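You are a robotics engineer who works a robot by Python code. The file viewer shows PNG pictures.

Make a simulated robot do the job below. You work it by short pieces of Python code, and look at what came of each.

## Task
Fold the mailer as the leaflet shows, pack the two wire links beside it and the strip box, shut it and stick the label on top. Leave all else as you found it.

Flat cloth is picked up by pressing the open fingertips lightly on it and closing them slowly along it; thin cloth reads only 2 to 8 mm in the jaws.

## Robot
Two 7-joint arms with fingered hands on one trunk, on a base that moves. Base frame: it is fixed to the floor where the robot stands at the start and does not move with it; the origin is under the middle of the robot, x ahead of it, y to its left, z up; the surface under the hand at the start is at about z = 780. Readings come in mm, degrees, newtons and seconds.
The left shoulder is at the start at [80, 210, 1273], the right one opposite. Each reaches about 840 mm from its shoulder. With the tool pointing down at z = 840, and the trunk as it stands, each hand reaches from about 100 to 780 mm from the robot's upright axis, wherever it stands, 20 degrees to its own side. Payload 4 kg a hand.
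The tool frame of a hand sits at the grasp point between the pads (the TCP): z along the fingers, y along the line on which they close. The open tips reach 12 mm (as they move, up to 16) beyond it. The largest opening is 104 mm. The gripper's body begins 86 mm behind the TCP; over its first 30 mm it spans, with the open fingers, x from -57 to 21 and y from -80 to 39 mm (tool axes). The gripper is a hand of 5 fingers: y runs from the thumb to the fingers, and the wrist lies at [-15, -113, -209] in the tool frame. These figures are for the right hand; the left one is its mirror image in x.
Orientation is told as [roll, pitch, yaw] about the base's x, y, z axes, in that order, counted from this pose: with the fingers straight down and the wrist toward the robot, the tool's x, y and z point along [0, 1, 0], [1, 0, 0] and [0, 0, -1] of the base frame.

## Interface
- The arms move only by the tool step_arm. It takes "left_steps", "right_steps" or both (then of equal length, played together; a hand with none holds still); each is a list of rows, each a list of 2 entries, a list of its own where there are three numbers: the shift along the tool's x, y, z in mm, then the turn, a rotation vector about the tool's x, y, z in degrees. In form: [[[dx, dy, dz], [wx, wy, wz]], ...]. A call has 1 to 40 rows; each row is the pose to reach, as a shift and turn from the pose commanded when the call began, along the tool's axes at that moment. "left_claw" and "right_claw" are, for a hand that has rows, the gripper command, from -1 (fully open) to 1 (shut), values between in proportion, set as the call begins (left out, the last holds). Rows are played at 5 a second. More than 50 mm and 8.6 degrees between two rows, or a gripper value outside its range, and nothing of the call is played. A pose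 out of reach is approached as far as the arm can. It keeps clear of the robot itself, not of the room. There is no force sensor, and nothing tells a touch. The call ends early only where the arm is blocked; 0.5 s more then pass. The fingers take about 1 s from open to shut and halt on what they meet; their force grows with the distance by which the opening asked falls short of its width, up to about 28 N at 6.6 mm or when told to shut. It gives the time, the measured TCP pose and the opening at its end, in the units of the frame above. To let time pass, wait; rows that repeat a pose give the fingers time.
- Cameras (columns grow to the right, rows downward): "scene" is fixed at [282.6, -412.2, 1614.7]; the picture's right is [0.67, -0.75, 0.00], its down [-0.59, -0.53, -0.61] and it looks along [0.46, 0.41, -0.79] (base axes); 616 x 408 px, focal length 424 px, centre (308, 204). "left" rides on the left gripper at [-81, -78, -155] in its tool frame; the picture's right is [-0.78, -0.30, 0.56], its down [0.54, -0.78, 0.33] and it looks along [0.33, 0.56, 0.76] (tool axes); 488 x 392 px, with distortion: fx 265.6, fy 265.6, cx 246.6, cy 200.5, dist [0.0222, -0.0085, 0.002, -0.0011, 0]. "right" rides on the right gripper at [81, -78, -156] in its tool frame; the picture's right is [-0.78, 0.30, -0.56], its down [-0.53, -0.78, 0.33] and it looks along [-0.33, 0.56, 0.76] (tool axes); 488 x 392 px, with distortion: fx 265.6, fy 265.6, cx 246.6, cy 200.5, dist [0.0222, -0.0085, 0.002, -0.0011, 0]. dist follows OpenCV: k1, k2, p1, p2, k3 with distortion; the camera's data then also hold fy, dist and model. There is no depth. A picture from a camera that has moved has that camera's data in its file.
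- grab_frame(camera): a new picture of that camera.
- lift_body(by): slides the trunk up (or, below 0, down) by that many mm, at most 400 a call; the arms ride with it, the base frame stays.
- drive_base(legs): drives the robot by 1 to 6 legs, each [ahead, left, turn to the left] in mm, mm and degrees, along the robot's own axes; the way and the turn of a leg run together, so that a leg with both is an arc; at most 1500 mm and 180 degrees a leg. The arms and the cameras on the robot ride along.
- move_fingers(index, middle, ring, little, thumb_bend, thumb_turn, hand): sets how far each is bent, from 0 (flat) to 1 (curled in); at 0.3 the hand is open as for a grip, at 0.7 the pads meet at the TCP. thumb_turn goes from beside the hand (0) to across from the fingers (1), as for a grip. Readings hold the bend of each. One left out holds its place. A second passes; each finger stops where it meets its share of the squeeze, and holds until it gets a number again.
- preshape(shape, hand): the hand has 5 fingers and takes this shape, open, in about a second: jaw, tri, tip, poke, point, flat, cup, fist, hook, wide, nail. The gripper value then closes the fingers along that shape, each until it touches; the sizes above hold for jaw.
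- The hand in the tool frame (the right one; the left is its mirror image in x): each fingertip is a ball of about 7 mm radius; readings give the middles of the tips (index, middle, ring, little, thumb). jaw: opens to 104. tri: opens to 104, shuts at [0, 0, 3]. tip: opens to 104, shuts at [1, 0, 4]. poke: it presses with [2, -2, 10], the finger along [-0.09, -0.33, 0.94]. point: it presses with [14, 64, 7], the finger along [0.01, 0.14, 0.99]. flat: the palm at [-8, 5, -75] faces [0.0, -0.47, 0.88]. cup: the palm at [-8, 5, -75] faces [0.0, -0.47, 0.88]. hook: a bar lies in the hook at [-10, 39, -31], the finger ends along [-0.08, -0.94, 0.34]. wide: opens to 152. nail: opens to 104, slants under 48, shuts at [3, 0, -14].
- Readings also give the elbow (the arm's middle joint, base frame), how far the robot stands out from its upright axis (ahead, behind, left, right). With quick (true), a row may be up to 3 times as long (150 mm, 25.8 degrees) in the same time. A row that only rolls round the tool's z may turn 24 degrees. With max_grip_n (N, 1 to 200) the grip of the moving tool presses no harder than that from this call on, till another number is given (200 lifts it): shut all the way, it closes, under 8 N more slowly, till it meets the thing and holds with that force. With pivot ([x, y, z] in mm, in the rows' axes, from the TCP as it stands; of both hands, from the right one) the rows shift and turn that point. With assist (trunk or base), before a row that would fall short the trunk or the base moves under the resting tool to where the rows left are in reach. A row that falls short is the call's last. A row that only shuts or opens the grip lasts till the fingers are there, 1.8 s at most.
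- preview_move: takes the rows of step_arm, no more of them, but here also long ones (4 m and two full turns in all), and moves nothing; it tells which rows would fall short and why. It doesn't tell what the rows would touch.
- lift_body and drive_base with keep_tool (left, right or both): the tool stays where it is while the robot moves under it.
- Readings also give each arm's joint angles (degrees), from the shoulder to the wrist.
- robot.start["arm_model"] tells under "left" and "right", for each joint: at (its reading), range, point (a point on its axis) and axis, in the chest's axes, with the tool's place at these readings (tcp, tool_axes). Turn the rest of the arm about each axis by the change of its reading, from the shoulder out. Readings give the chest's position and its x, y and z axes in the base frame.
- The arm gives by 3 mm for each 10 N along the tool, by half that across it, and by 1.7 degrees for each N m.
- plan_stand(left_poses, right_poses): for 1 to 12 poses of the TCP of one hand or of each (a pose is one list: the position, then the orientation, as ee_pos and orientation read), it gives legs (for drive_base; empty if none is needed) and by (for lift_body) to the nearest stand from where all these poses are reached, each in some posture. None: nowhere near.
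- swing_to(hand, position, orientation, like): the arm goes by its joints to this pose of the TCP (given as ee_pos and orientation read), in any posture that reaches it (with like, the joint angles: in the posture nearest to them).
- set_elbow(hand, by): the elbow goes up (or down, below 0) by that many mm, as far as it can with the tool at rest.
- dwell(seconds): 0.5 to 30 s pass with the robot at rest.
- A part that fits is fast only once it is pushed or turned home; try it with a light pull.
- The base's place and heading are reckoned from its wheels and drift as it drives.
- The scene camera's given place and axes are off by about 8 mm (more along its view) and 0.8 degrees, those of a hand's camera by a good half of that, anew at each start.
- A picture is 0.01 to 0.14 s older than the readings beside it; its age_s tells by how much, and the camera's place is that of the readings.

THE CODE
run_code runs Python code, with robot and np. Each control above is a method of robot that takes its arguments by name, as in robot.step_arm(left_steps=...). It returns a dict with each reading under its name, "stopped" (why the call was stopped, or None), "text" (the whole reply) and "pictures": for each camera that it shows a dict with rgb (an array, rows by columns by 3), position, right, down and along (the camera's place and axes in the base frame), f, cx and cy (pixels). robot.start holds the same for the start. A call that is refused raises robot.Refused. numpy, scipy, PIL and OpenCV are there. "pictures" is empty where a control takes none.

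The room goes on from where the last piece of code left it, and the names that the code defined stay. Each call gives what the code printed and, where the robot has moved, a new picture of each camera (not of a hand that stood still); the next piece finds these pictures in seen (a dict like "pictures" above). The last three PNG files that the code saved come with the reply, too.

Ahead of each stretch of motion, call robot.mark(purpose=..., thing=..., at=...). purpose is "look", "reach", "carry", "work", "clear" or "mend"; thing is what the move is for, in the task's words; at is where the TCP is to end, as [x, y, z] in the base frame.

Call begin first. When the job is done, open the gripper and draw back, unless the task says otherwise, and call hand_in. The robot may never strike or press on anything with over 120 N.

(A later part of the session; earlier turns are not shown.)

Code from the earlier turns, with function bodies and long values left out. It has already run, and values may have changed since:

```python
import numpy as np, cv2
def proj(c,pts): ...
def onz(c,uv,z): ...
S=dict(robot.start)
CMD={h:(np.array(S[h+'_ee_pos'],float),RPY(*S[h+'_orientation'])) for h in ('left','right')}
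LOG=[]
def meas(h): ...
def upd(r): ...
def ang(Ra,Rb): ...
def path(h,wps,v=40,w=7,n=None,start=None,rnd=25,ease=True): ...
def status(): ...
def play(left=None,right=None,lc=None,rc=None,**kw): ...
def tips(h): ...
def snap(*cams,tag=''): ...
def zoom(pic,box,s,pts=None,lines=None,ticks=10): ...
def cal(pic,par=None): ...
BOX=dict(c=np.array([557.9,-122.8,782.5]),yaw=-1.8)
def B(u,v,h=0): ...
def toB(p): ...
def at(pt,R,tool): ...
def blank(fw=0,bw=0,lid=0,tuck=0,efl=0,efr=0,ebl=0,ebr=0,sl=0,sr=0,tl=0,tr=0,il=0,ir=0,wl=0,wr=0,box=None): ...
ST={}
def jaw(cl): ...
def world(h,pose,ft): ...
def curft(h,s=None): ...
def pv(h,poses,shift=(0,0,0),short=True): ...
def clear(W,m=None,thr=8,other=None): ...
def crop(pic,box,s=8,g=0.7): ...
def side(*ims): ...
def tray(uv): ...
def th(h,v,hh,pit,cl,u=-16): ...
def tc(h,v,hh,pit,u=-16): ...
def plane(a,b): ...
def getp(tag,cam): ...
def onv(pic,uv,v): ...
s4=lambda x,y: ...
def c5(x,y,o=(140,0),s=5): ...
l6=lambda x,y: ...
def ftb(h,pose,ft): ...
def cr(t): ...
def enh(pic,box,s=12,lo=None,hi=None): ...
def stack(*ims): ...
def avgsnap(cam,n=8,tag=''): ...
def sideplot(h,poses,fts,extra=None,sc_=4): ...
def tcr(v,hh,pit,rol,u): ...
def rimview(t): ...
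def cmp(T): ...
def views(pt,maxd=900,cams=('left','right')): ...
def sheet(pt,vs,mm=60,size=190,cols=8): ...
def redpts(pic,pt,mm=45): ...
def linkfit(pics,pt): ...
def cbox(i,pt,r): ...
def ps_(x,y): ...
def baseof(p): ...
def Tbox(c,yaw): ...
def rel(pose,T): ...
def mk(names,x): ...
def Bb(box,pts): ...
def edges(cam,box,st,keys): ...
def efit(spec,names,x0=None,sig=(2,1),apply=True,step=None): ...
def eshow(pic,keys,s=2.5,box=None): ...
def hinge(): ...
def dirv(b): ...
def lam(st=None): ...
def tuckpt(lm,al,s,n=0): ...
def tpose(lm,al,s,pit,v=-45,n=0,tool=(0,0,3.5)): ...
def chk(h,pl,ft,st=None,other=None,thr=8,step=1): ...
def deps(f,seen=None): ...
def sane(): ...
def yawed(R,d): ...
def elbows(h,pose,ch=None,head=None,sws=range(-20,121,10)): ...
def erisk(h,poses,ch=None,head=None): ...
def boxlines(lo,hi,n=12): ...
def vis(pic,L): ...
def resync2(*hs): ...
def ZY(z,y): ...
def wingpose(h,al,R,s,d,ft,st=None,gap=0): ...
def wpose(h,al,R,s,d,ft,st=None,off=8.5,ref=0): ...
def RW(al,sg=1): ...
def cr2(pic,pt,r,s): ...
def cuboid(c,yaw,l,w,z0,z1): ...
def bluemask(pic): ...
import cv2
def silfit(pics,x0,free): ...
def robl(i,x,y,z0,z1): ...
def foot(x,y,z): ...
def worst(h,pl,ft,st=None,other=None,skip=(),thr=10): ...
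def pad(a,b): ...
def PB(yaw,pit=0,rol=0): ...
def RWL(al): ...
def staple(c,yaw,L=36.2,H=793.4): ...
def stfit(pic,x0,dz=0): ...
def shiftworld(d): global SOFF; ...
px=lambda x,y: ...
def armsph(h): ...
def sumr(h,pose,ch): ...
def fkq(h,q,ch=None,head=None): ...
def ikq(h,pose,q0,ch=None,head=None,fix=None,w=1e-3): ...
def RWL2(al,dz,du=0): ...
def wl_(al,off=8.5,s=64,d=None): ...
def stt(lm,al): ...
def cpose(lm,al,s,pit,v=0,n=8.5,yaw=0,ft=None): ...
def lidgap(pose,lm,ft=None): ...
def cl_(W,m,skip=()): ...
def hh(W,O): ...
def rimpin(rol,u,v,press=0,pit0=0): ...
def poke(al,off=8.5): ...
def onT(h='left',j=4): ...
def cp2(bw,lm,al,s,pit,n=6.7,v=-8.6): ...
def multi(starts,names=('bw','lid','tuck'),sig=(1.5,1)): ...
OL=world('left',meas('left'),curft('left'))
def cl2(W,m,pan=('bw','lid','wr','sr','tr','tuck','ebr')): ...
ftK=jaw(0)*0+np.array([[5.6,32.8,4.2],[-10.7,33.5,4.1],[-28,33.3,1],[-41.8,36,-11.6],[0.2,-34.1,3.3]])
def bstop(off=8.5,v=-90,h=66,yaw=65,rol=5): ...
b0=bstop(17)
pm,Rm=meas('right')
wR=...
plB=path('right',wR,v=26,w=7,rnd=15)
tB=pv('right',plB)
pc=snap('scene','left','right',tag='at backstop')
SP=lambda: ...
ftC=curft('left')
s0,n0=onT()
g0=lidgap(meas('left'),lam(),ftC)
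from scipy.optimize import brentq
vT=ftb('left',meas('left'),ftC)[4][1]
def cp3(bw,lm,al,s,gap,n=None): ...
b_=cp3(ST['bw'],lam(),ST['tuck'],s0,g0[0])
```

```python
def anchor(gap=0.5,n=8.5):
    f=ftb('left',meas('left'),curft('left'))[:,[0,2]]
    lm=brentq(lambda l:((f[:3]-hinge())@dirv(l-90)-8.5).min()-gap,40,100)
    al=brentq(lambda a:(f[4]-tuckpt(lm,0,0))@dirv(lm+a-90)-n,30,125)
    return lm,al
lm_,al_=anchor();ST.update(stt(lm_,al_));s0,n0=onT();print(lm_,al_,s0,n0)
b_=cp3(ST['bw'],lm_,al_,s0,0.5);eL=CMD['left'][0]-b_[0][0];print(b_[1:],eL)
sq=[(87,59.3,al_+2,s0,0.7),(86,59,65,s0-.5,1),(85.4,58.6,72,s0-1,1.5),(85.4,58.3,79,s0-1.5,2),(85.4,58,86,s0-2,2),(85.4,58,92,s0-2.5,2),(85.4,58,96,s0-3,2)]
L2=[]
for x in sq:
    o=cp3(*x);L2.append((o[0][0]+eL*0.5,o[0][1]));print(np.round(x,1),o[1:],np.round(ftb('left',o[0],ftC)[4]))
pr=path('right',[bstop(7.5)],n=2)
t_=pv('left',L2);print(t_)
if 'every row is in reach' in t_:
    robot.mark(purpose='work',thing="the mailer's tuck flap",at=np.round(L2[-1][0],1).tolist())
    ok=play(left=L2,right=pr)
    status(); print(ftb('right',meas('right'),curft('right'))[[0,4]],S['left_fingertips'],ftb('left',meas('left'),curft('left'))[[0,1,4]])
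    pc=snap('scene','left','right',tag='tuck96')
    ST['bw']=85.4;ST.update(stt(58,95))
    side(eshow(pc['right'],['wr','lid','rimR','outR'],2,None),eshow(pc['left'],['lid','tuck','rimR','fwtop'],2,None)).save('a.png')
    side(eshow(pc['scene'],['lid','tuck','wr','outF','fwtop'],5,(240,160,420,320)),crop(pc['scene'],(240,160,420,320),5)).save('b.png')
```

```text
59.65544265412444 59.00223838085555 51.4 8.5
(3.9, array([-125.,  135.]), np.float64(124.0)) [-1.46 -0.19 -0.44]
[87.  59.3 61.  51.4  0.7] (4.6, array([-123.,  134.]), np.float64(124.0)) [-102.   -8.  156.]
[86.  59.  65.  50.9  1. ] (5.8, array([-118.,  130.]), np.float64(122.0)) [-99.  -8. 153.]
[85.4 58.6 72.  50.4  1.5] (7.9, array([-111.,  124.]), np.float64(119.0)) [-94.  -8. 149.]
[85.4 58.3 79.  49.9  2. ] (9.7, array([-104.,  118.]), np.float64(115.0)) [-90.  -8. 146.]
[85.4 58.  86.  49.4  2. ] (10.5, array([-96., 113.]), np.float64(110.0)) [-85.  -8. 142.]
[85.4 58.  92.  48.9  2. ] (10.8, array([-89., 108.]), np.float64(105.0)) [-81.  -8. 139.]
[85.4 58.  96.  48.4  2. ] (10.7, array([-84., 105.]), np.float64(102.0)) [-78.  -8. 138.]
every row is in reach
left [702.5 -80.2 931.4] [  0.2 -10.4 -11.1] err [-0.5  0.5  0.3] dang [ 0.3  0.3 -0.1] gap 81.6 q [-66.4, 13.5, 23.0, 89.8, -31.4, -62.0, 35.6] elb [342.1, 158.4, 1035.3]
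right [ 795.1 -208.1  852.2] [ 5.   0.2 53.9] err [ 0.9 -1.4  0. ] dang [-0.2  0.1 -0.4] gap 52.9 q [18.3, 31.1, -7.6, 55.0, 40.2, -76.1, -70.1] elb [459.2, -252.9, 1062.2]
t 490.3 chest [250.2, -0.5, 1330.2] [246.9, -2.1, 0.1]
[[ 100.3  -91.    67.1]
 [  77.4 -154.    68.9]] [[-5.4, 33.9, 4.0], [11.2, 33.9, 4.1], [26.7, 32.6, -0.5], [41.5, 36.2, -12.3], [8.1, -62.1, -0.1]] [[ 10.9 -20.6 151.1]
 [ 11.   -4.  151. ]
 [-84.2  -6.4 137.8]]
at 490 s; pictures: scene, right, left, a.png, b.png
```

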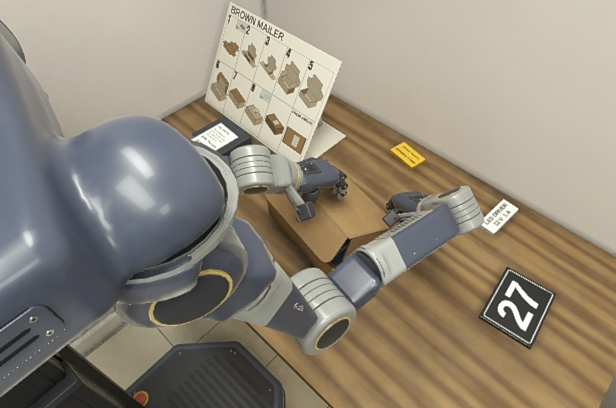

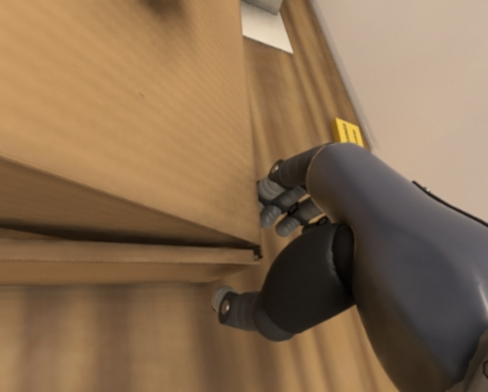

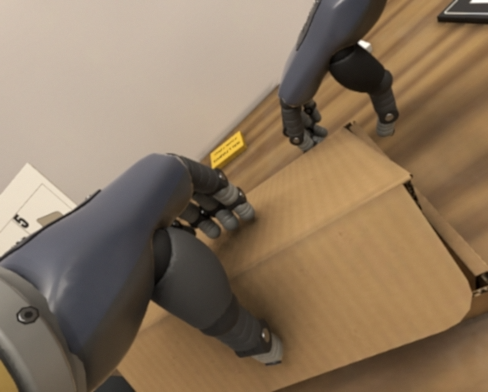

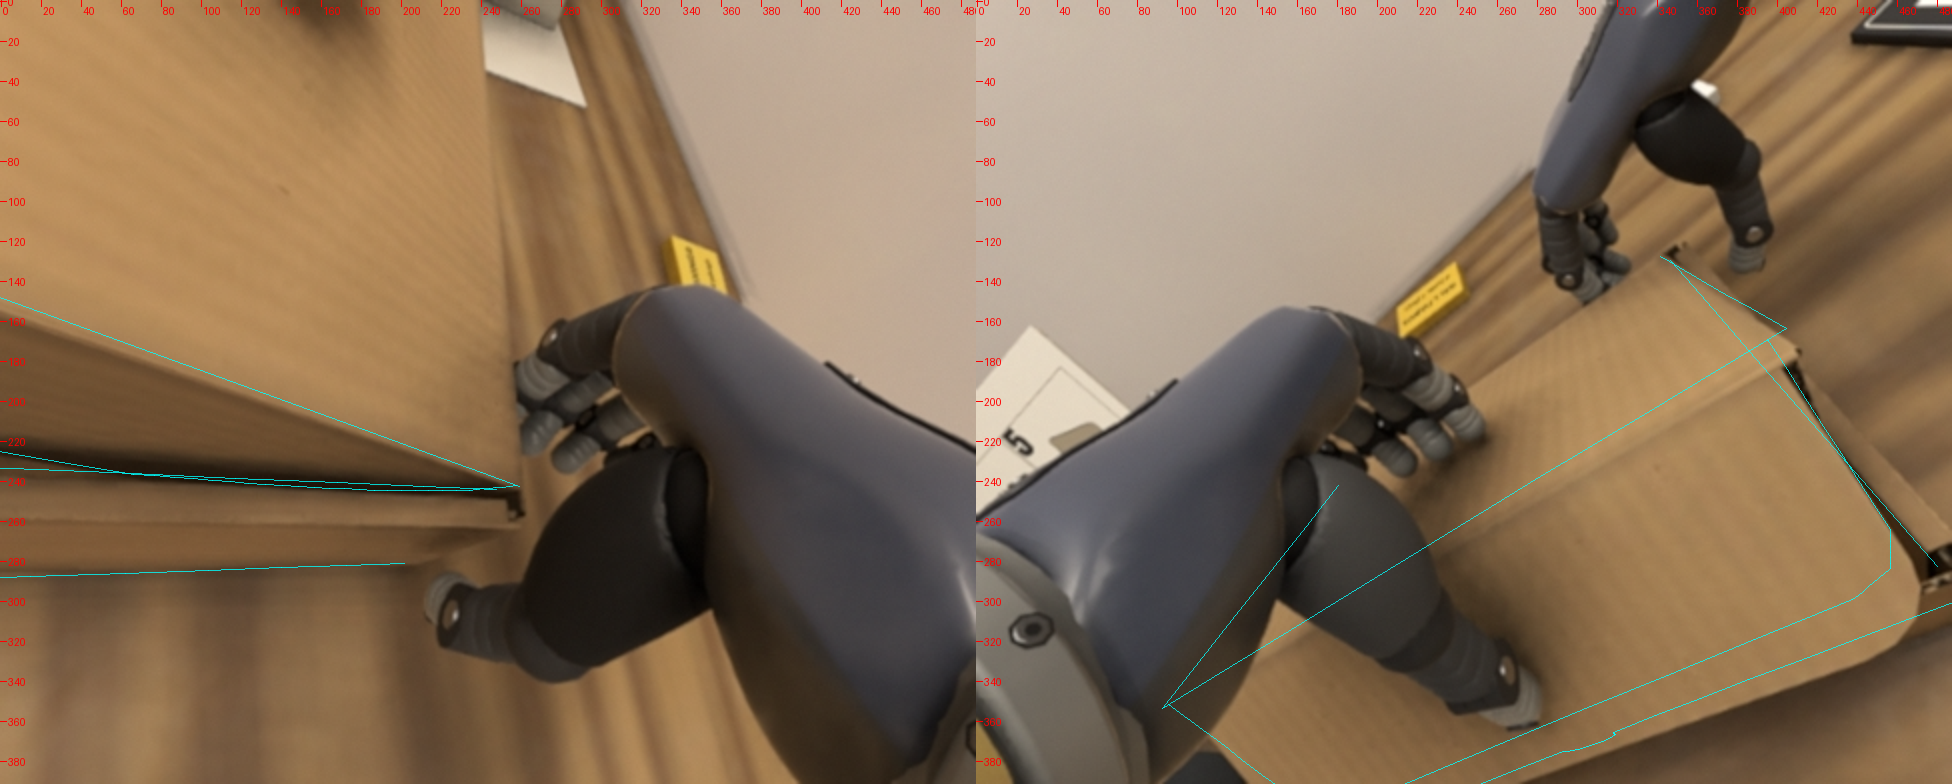

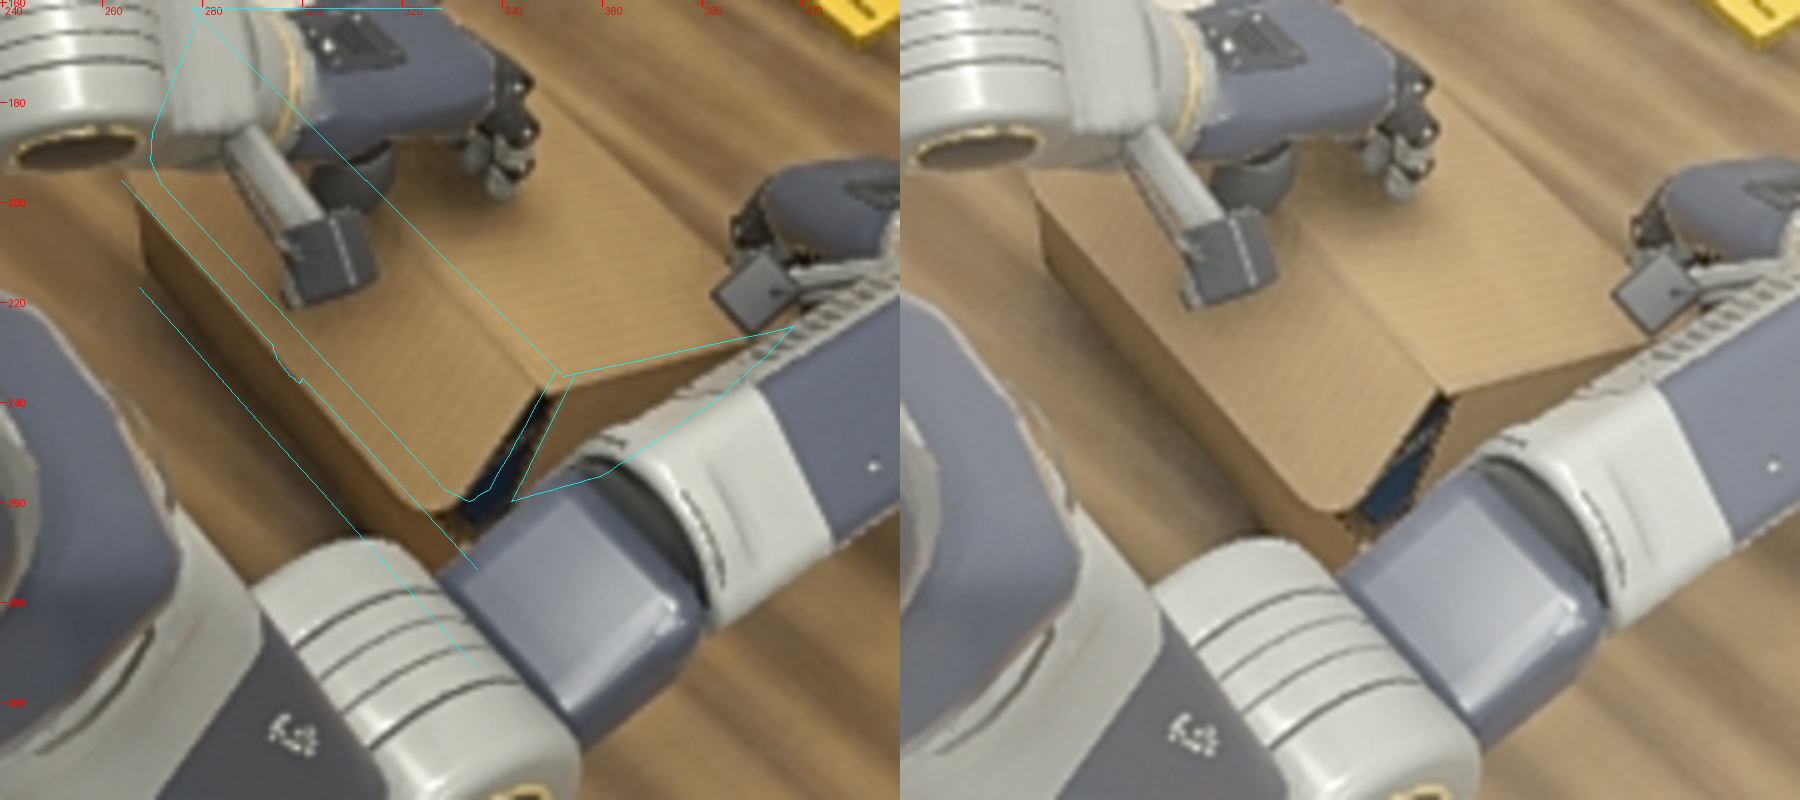

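```python
SP=lambda:[(pc['right'],['lid']),(pc['left'],['lid','tuck']),(pc['scene'],['lid','tuck','wr'])]
multi([(86,61,82),(87,60.5,85)],names=('lid','tuck'),sig=(3,1.5,1))
efit(SP(),['x','y','yaw','bw','lid','tuck'],sig=(1.5,1),apply=False)
efit([(pc['right'],['rimR','outR']),(pc['scene'],['outF'])],['x','y','yaw'],sig=(1.5,1),apply=False)
print(lidgap(meas('left'),lam(),curft('left')),S['left_bend'])
side(eshow(pc['right'],['wr','lid','rimR','outR'],2,None),eshow(pc['left'],['lid','tuck','rimR','fwtop'],2,None)).save('a.png')
cL=cal(pc['left']);tp=tips('left');print(np.round(proj(cL,tp),1))
im=zoom(cL,(200,160,488,392),4,ticks=20,pts=tp);im.save('b.png')
```

```text
[728.  -69.8 782.5] -10.7 {'lid': np.float64(63.8), 'tuck': np.float64(85.1)} score 388.3
    lean 59.8 thumb s,n [46.7  5.4] tip [-98.9 107.4] crease [-52.9 172.8]
[728.  -69.8 782.5] -10.7 {'lid': np.float64(62.4), 'tuck': np.float64(86.1)} score 385.8
    lean 59.4 thumb s,n [47.   4.5] tip [-99.1 108.1] crease [-53.8 174. ]
[731.3 -70.5 782.5] -11.4 {'bw': np.float64(86.7), 'lid': np.float64(63.5), 'tuck': np.float64(83.5)} score 407.3
[724.2 -66.6 782.5] -10.8 {} score 81.0
(np.float64(4.8), np.float64(101.0)) [0.5, 0.5, 0.5, 0.5, 0.34, 1.0]
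[[244.2 210.5]
 [228.7 221.1]
 [211.6 230.5]
 [187.8 232.3]
 [268.8 348.5]]
at 490 s; pictures: a.png, b.png
```

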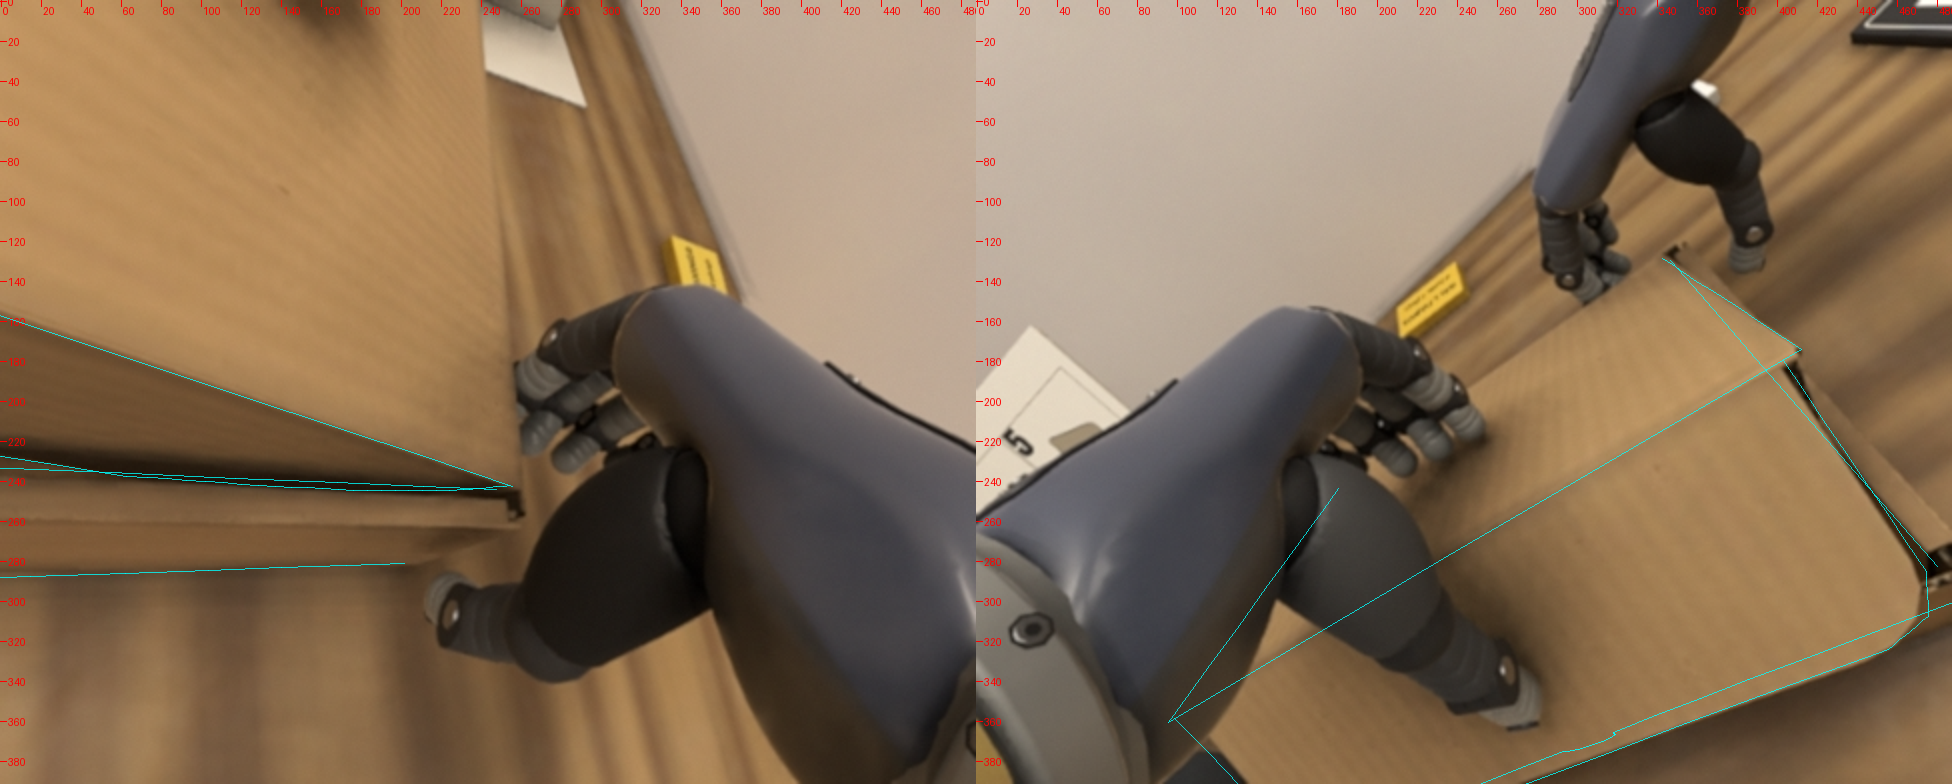

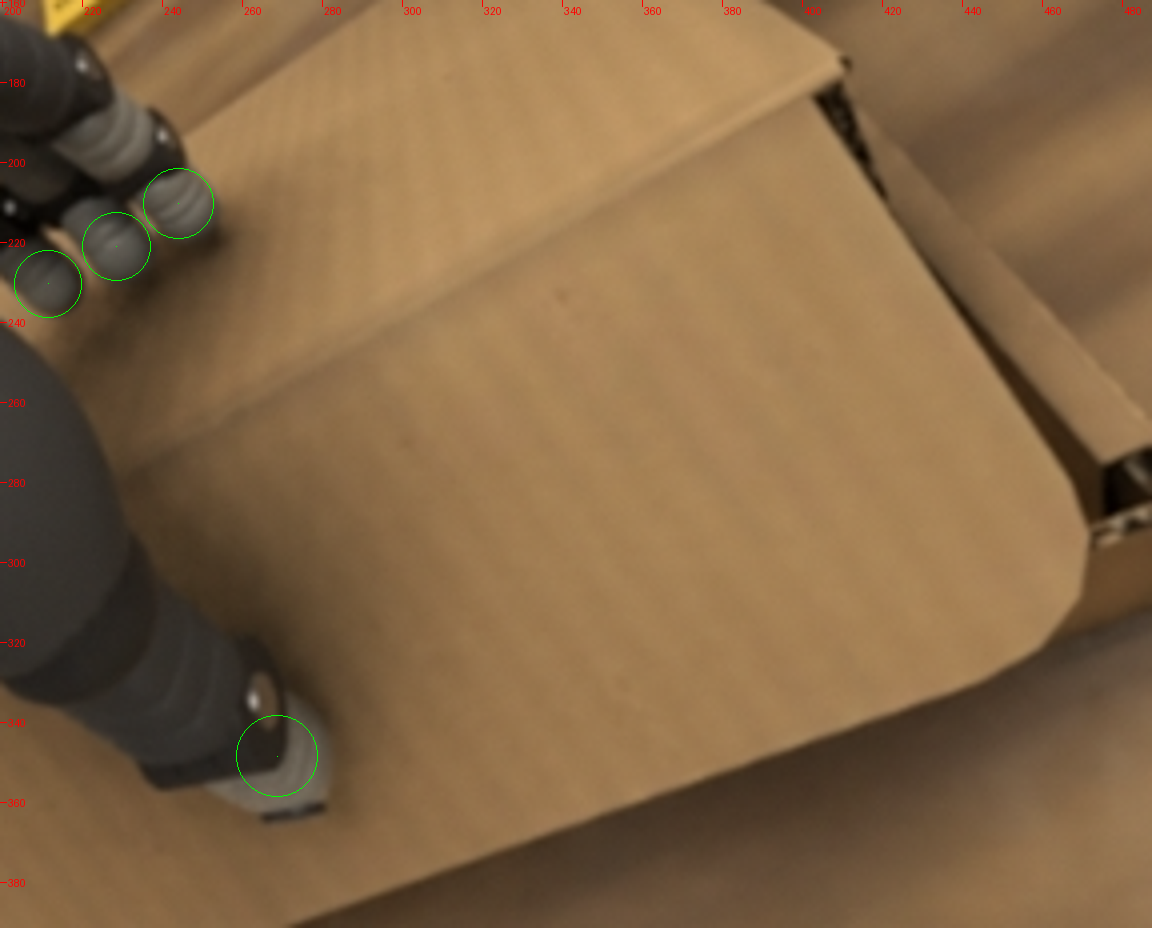

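```python
g=lambda tag,cam:[p for p in LOG if p['tag']==tag and p['cam']==cam][-1]
ims=[]
for tag in ('tuck78','thumb open','at backstop','tuck96'):
    p=g(tag,'left');box=(420,215,488,315)
    ims.append(zoom(cal(p),box,7,ticks=10,lines=edges('left',BOX if tag!='tuck78' else dict(c=np.array([702.8,-62.8,782.5]),yaw=-2.9,tilt=(0,0)),ST,['rimR','fwtop'])))
side(*ims).save('a.png')
```

```text
at 490 s; pictures: a.png
```

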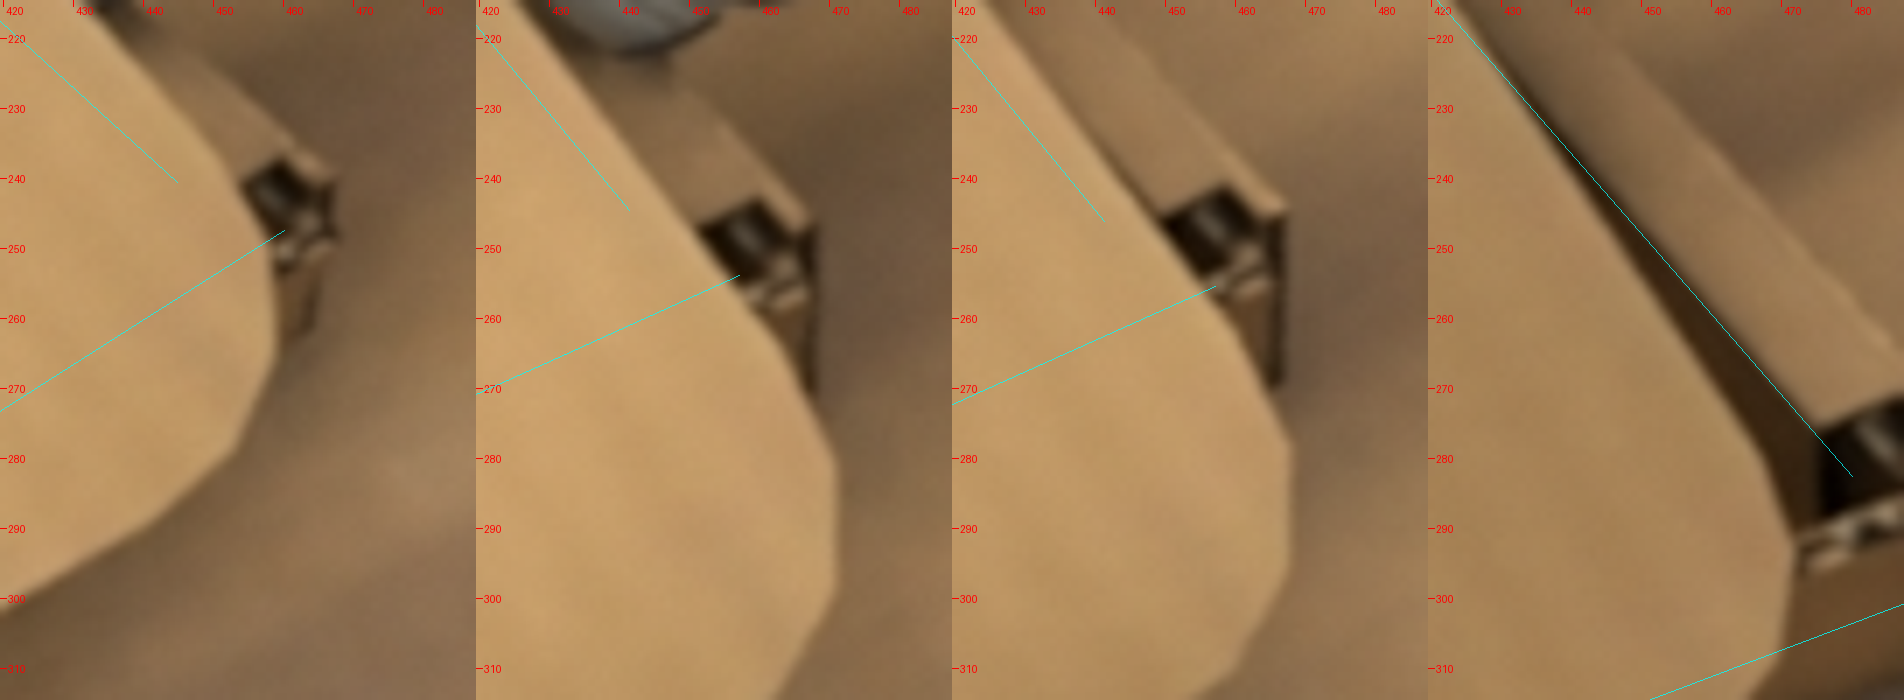

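```python
ftC=curft('left');vT=ftb('left',meas('left'),ftC)[4][1]
ST['bw']=87;ST.update(stt(59.5,85.5));s0,n0=onT();g0=lidgap(meas('left'),lam(),ftC)[0];print(s0,n0,g0)
b_=cp3(87,59.5,85.5,s0,g0);eL=CMD['left'][0]-b_[0][0];print(b_[1:],eL)
sq=[(87,59.5,89,s0-.3,g0),(87,59.5,93,s0-.7,g0-.3),(87,59.6,96.5,s0-1.1,g0-.6),(87,59.8,99.5,s0-1.5,g0-1)]
L2=[]
for x in sq:
    o=cp3(*x);L2.append((o[0][0]+eL,o[0][1]));print(np.round(x,1),o[1:],np.round(ftb('left',o[0],ftC)[4]))
t_=pv('left',L2);print(t_)
if 'every row is in reach' in t_:
    ok=play(left=L2)
    status(); print(ftb('right',meas('right'),curft('right'))[[0,4]],S['left_fingertips'],ftb('left',meas('left'),curft('left'))[[0,1,4]])
    pc=snap('scene','left','right',tag='tuck100')
    ST.update(stt(59.8,98))
    side(eshow(pc['right'],['wr','lid','rimR','outR'],2,None),eshow(pc['left'],['lid','tuck','rimR','fwtop'],2,None)).save('a.png')
    side(eshow(pc['scene'],['lid','tuck','wr','outF','fwtop'],5,(240,160,420,320)),crop(pc['scene'],(240,160,420,320),5)).save('b.png')
```

```text
46.7 4.2 5.0
(10.4, array([-100.,  108.]), np.float64(101.0)) [ 0.59 -0.63 -0.33]
[87.  59.5 89.  46.4  5. ] (10.5, array([-96., 105.]), np.float64(98.0)) [-82.  -6. 136.]
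[87.  59.5 93.  46.   4.7] (10.1, array([-91., 103.]), np.float64(94.0)) [-79.  -6. 135.]
[87.  59.6 96.5 45.6  4.4] (9.7, array([-87., 100.]), np.float64(91.0)) [-76.  -6. 133.]
[87.  59.8 99.5 45.2  4. ] (9.2, array([-83.,  98.]), np.float64(88.0)) [-74.  -6. 132.]
every row is in reach
left [712.6 -81.8 923. ] [  0.   -9.2 -11.2] err [-0.4  0.8 -1.1] dang [ 0.   0.  -0.2] gap 81.7 q [-64.8, 15.5, 23.5, 86.9, -30.4, -61.1, 33.7] elb [350.9, 149.7, 1036.1]
right [ 794.9 -208.5  852.6] [ 5.   0.3 53.8] err [ 0.7 -1.8  0.4] dang [-0.2  0.2 -0.5] gap 52.2 q [18.3, 31.0, -7.6, 55.3, 40.1, -76.2, -70.0] elb [459.2, -252.9, 1062.2]
t 491.4 chest [250.4, -0.7, 1330.2] [246.9, -2.1, 0.1]
[[ 100.3  -91.4   67.4]
 [  77.3 -154.4   69.3]] [[-5.4, 33.9, 4.0], [11.2, 33.9, 4.1], [26.7, 32.6, -0.5], [41.5, 36.2, -12.3], [9.2, -62.6, -1.3]] [[ 21.2 -20.3 142. ]
 [ 21.3  -3.7 141.9]
 [-74.8  -4.9 131.8]]
at 491 s; pictures: scene, left, a.png, b.png
```

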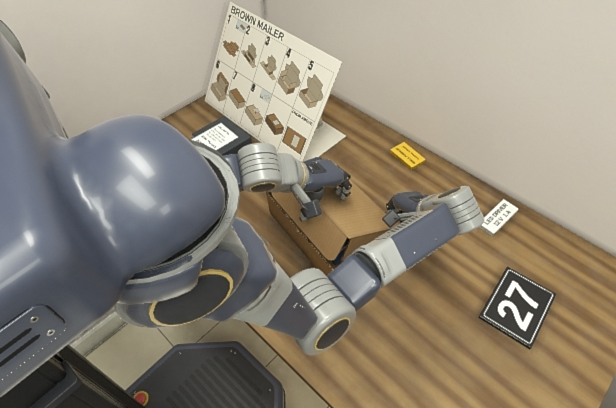

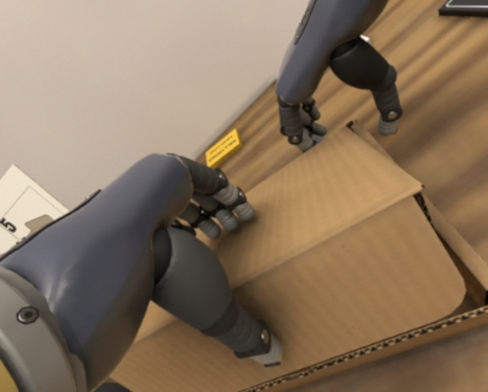

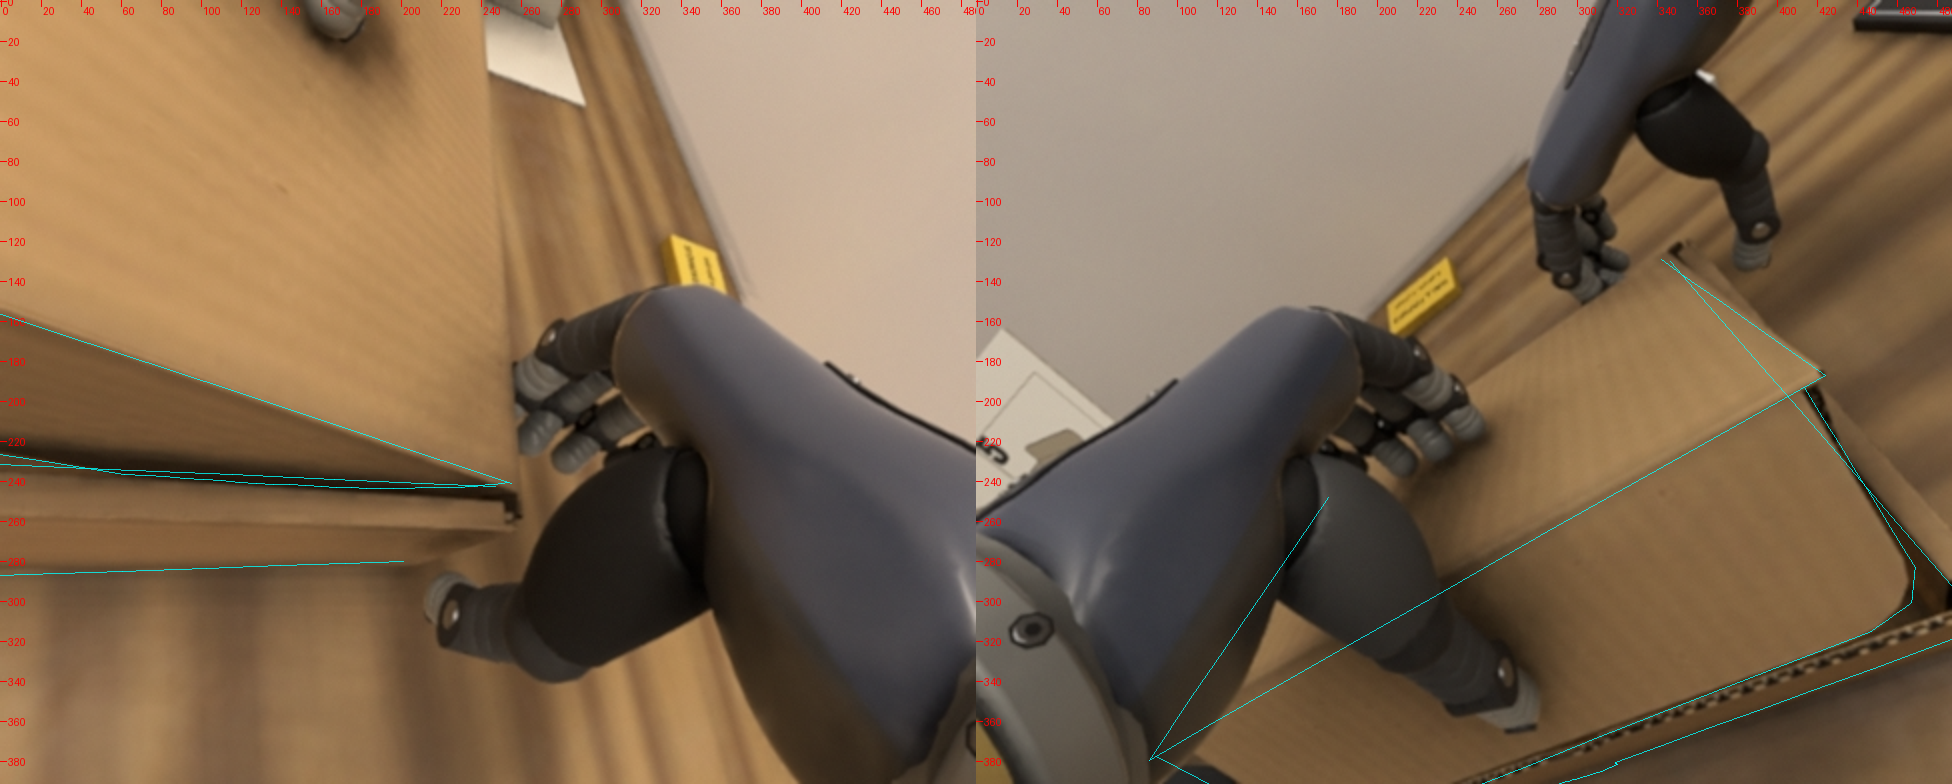

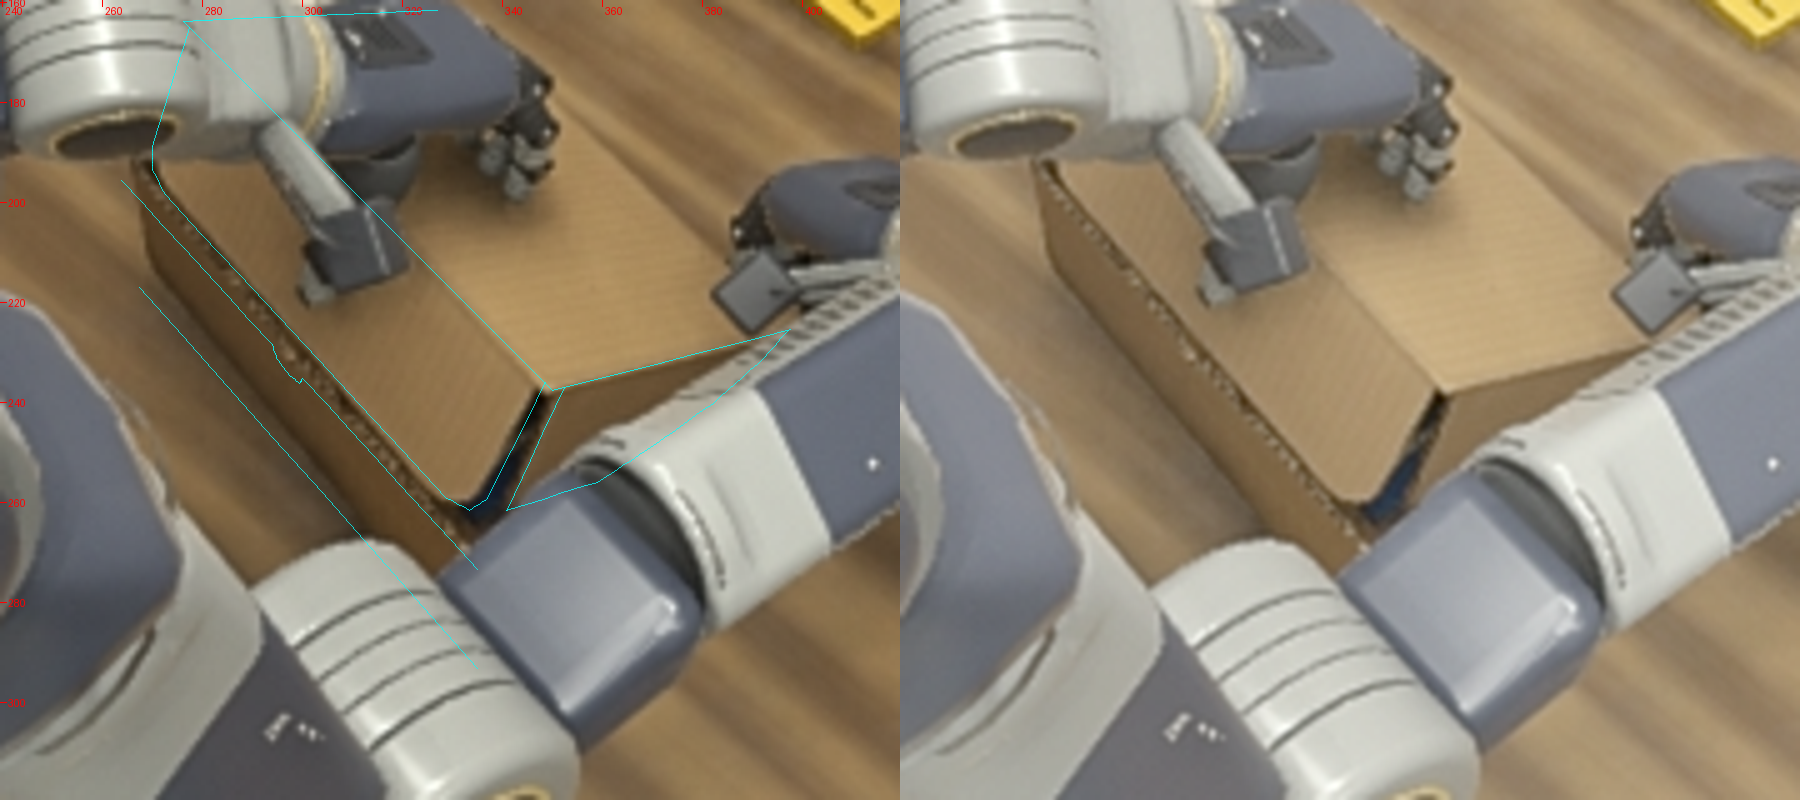

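```python
def lineat(p,xs,y0,y1,sign):
    G=cv2.GaussianBlur(p['rgb'].astype(float).sum(2),(0,0),1.0);out=[]
    for x in xs:
        col=G[:,x-3:x+4].mean(1);d=np.gradient(col)*sign;i=y0(x)+np.argmax(d[y0(x):y1(x)])
        a,b,c_=d[i-1:i+2];out.append((x,i+0.5*(a-c_)/(a-2*b+c_)))
    return out
for tag in ('at backstop','tuck96','tuck100'):
    p=g(tag,'right');c=cal(p)
    r1=lineat(p,range(10,200,30),lambda x:int(230+x*0.045),lambda x:int(243+x*0.045),1)
    r2=lineat(p,range(10,200,30),lambda x:253,lambda x:267,-1)
    r3=lineat(p,range(10,200,30),lambda x:276,lambda x:292,-1)
    for nm,r_,z in (('rim in',r1,874),('rim out',r2,874),('bottom',r3,781)):
        q=np.array([toB(onz(c,uv,z)) for uv in r_]);k_=np.polyfit(q[:,0],q[:,1],1)
        print(tag,nm,'slope deg',round(np.degrees(k_[0]),2),'v at u=80',round(np.polyval(k_,80),1),'res',np.round(np.std(q[:,1]-np.polyval(k_,q[:,0])),2))
cL=cal(pc['left']);print(np.round(toB(cL['position'])))
crop(pc['left'],(240,280,488,392),7).save('a.png')
```

```text
at backstop rim in slope deg -0.66 v at u=80 -127.1 res 0.82
at backstop rim out slope deg 0.5 v at u=80 -134.6 res 0.09
at backstop bottom slope deg 0.8 v at u=80 -131.9 res 0.48
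tuck96 rim in slope deg -3.24 v at u=80 -128.5 res 0.86
tuck96 rim out slope deg -0.78 v at u=80 -134.6 res 0.07
tuck96 bottom slope deg -1.0 v at u=80 -132.8 res 0.62
tuck100 rim in slope deg -2.17 v at u=80 -128.2 res 0.68
tuck100 rim out slope deg -1.51 v at u=80 -136.0 res 0.08
tuck100 bottom slope deg -1.66 v at u=80 -133.6 res 0.48
[-117. -100.  286.]
at 491 s; pictures: a.png
```

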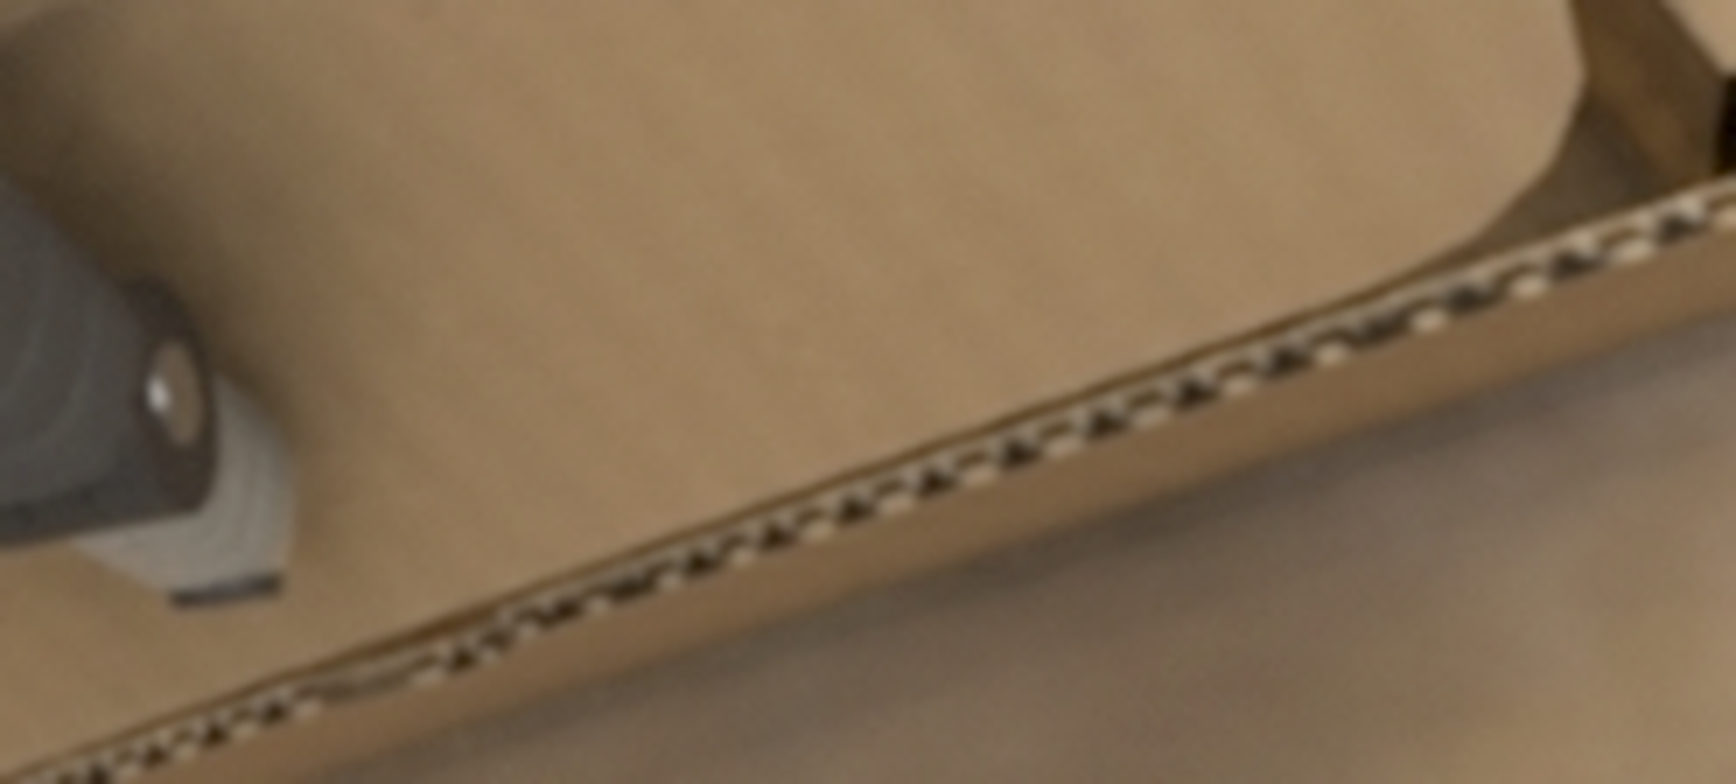

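```python
ftC=curft('left');vT=ftb('left',meas('left'),ftC)[4][1]
ST['bw']=87;ST.update(stt(59.8,98));s0,n0=onT();g0=lidgap(meas('left'),lam(),ftC)[0];print(s0,n0,g0)
b_=cp3(87,59.8,98,s0,g0);eL=CMD['left'][0]-b_[0][0];print(b_[1:],eL)
sq=[(87,60,101,s0-.3,g0),(87,60.8,103,s0-.6,g0-.3),(87,62.5,103.3,s0-.6,g0-.6),(87,64.5,103.3,s0-.6,g0-1)]
L2=[]
for x in sq:
    o=cp3(*x);L2.append((o[0][0]+eL,o[0][1]));print(np.round(x,1),o[1:],np.round(ftb('left',o[0],ftC)[4]))
t_=pv('left',L2);print(t_)
if 'every row is in reach' in t_:
    ok=play(left=L2)
    status(); print(ftb('right',meas('right'),curft('right'))[[0,4]],S['left_fingertips'],ftb('left',meas('left'),curft('left'))[[0,1,4]])
    pc=snap('scene','left','right',tag='tuck in1')
    ST.update(stt(64.5,103))
    side(eshow(pc['right'],['wr','lid','rimR','outR'],2,None),eshow(pc['left'],['lid','tuck','rimR','fwtop'],2,None)).save('a.png')
    side(crop(pc['left'],(240,250,488,392),4),crop(pc['scene'],(240,160,420,320),4)).save('b.png')
```

```text
45.7 3.3 2.8
(9.2, array([-85.,  99.]), np.float64(87.0)) [ 0.25 -0.97  1.1 ]
[ 87.   60.  101.   45.4   2.8] (8.9, array([-81.,  97.]), np.float64(84.0)) [-73.  -5. 130.]
[ 87.   60.8 103.   45.1   2.5] (9.2, array([-78.,  94.]), np.float64(82.0)) [-72.  -5. 128.]
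[ 87.   62.5 103.3  45.1   2.2] (10.6, array([-78.,  88.]), np.float64(82.0)) [-72.  -5. 123.]
[ 87.   64.5 103.3  45.1   1.8] (12.3, array([-78.,  83.]), np.float64(81.0)) [-74.  -5. 117.]
every row is in reach
left [711.7 -83.  913.1] [  0.2 -11.9 -11.4] err [-1.8 -0.3  0.1] dang [ 0.3  0.4 -0.4] gap 81.8 q [-65.5, 13.4, 22.9, 85.6, -33.1, -56.7, 37.6] elb [344.8, 160.1, 1035.4]
right [ 794.7 -208.3  852.6] [ 5.   0.3 53.9] err [ 0.5 -1.6  0.4] dang [-0.2  0.2 -0.4] gap 51.9 q [18.3, 30.9, -7.6, 55.3, 40.1, -76.2, -70.0] elb [459.2, -252.9, 1062.2]
t 492.6 chest [250.4, -0.3, 1330.2] [246.9, -2.1, 0.1]
[[ 100.   -91.2   67.4]
 [  77.1 -154.3   69.3]] [[-5.4, 33.9, 4.0], [11.2, 33.9, 4.1], [26.7, 32.6, -0.5], [41.5, 36.2, -12.3], [9.3, -61.6, -1.1]] [[ 20.4 -21.8 133.7]
 [ 20.6  -5.2 133.6]
 [-74.   -6.  119. ]]
at 493 s; pictures: scene, left, a.png, b.png
```

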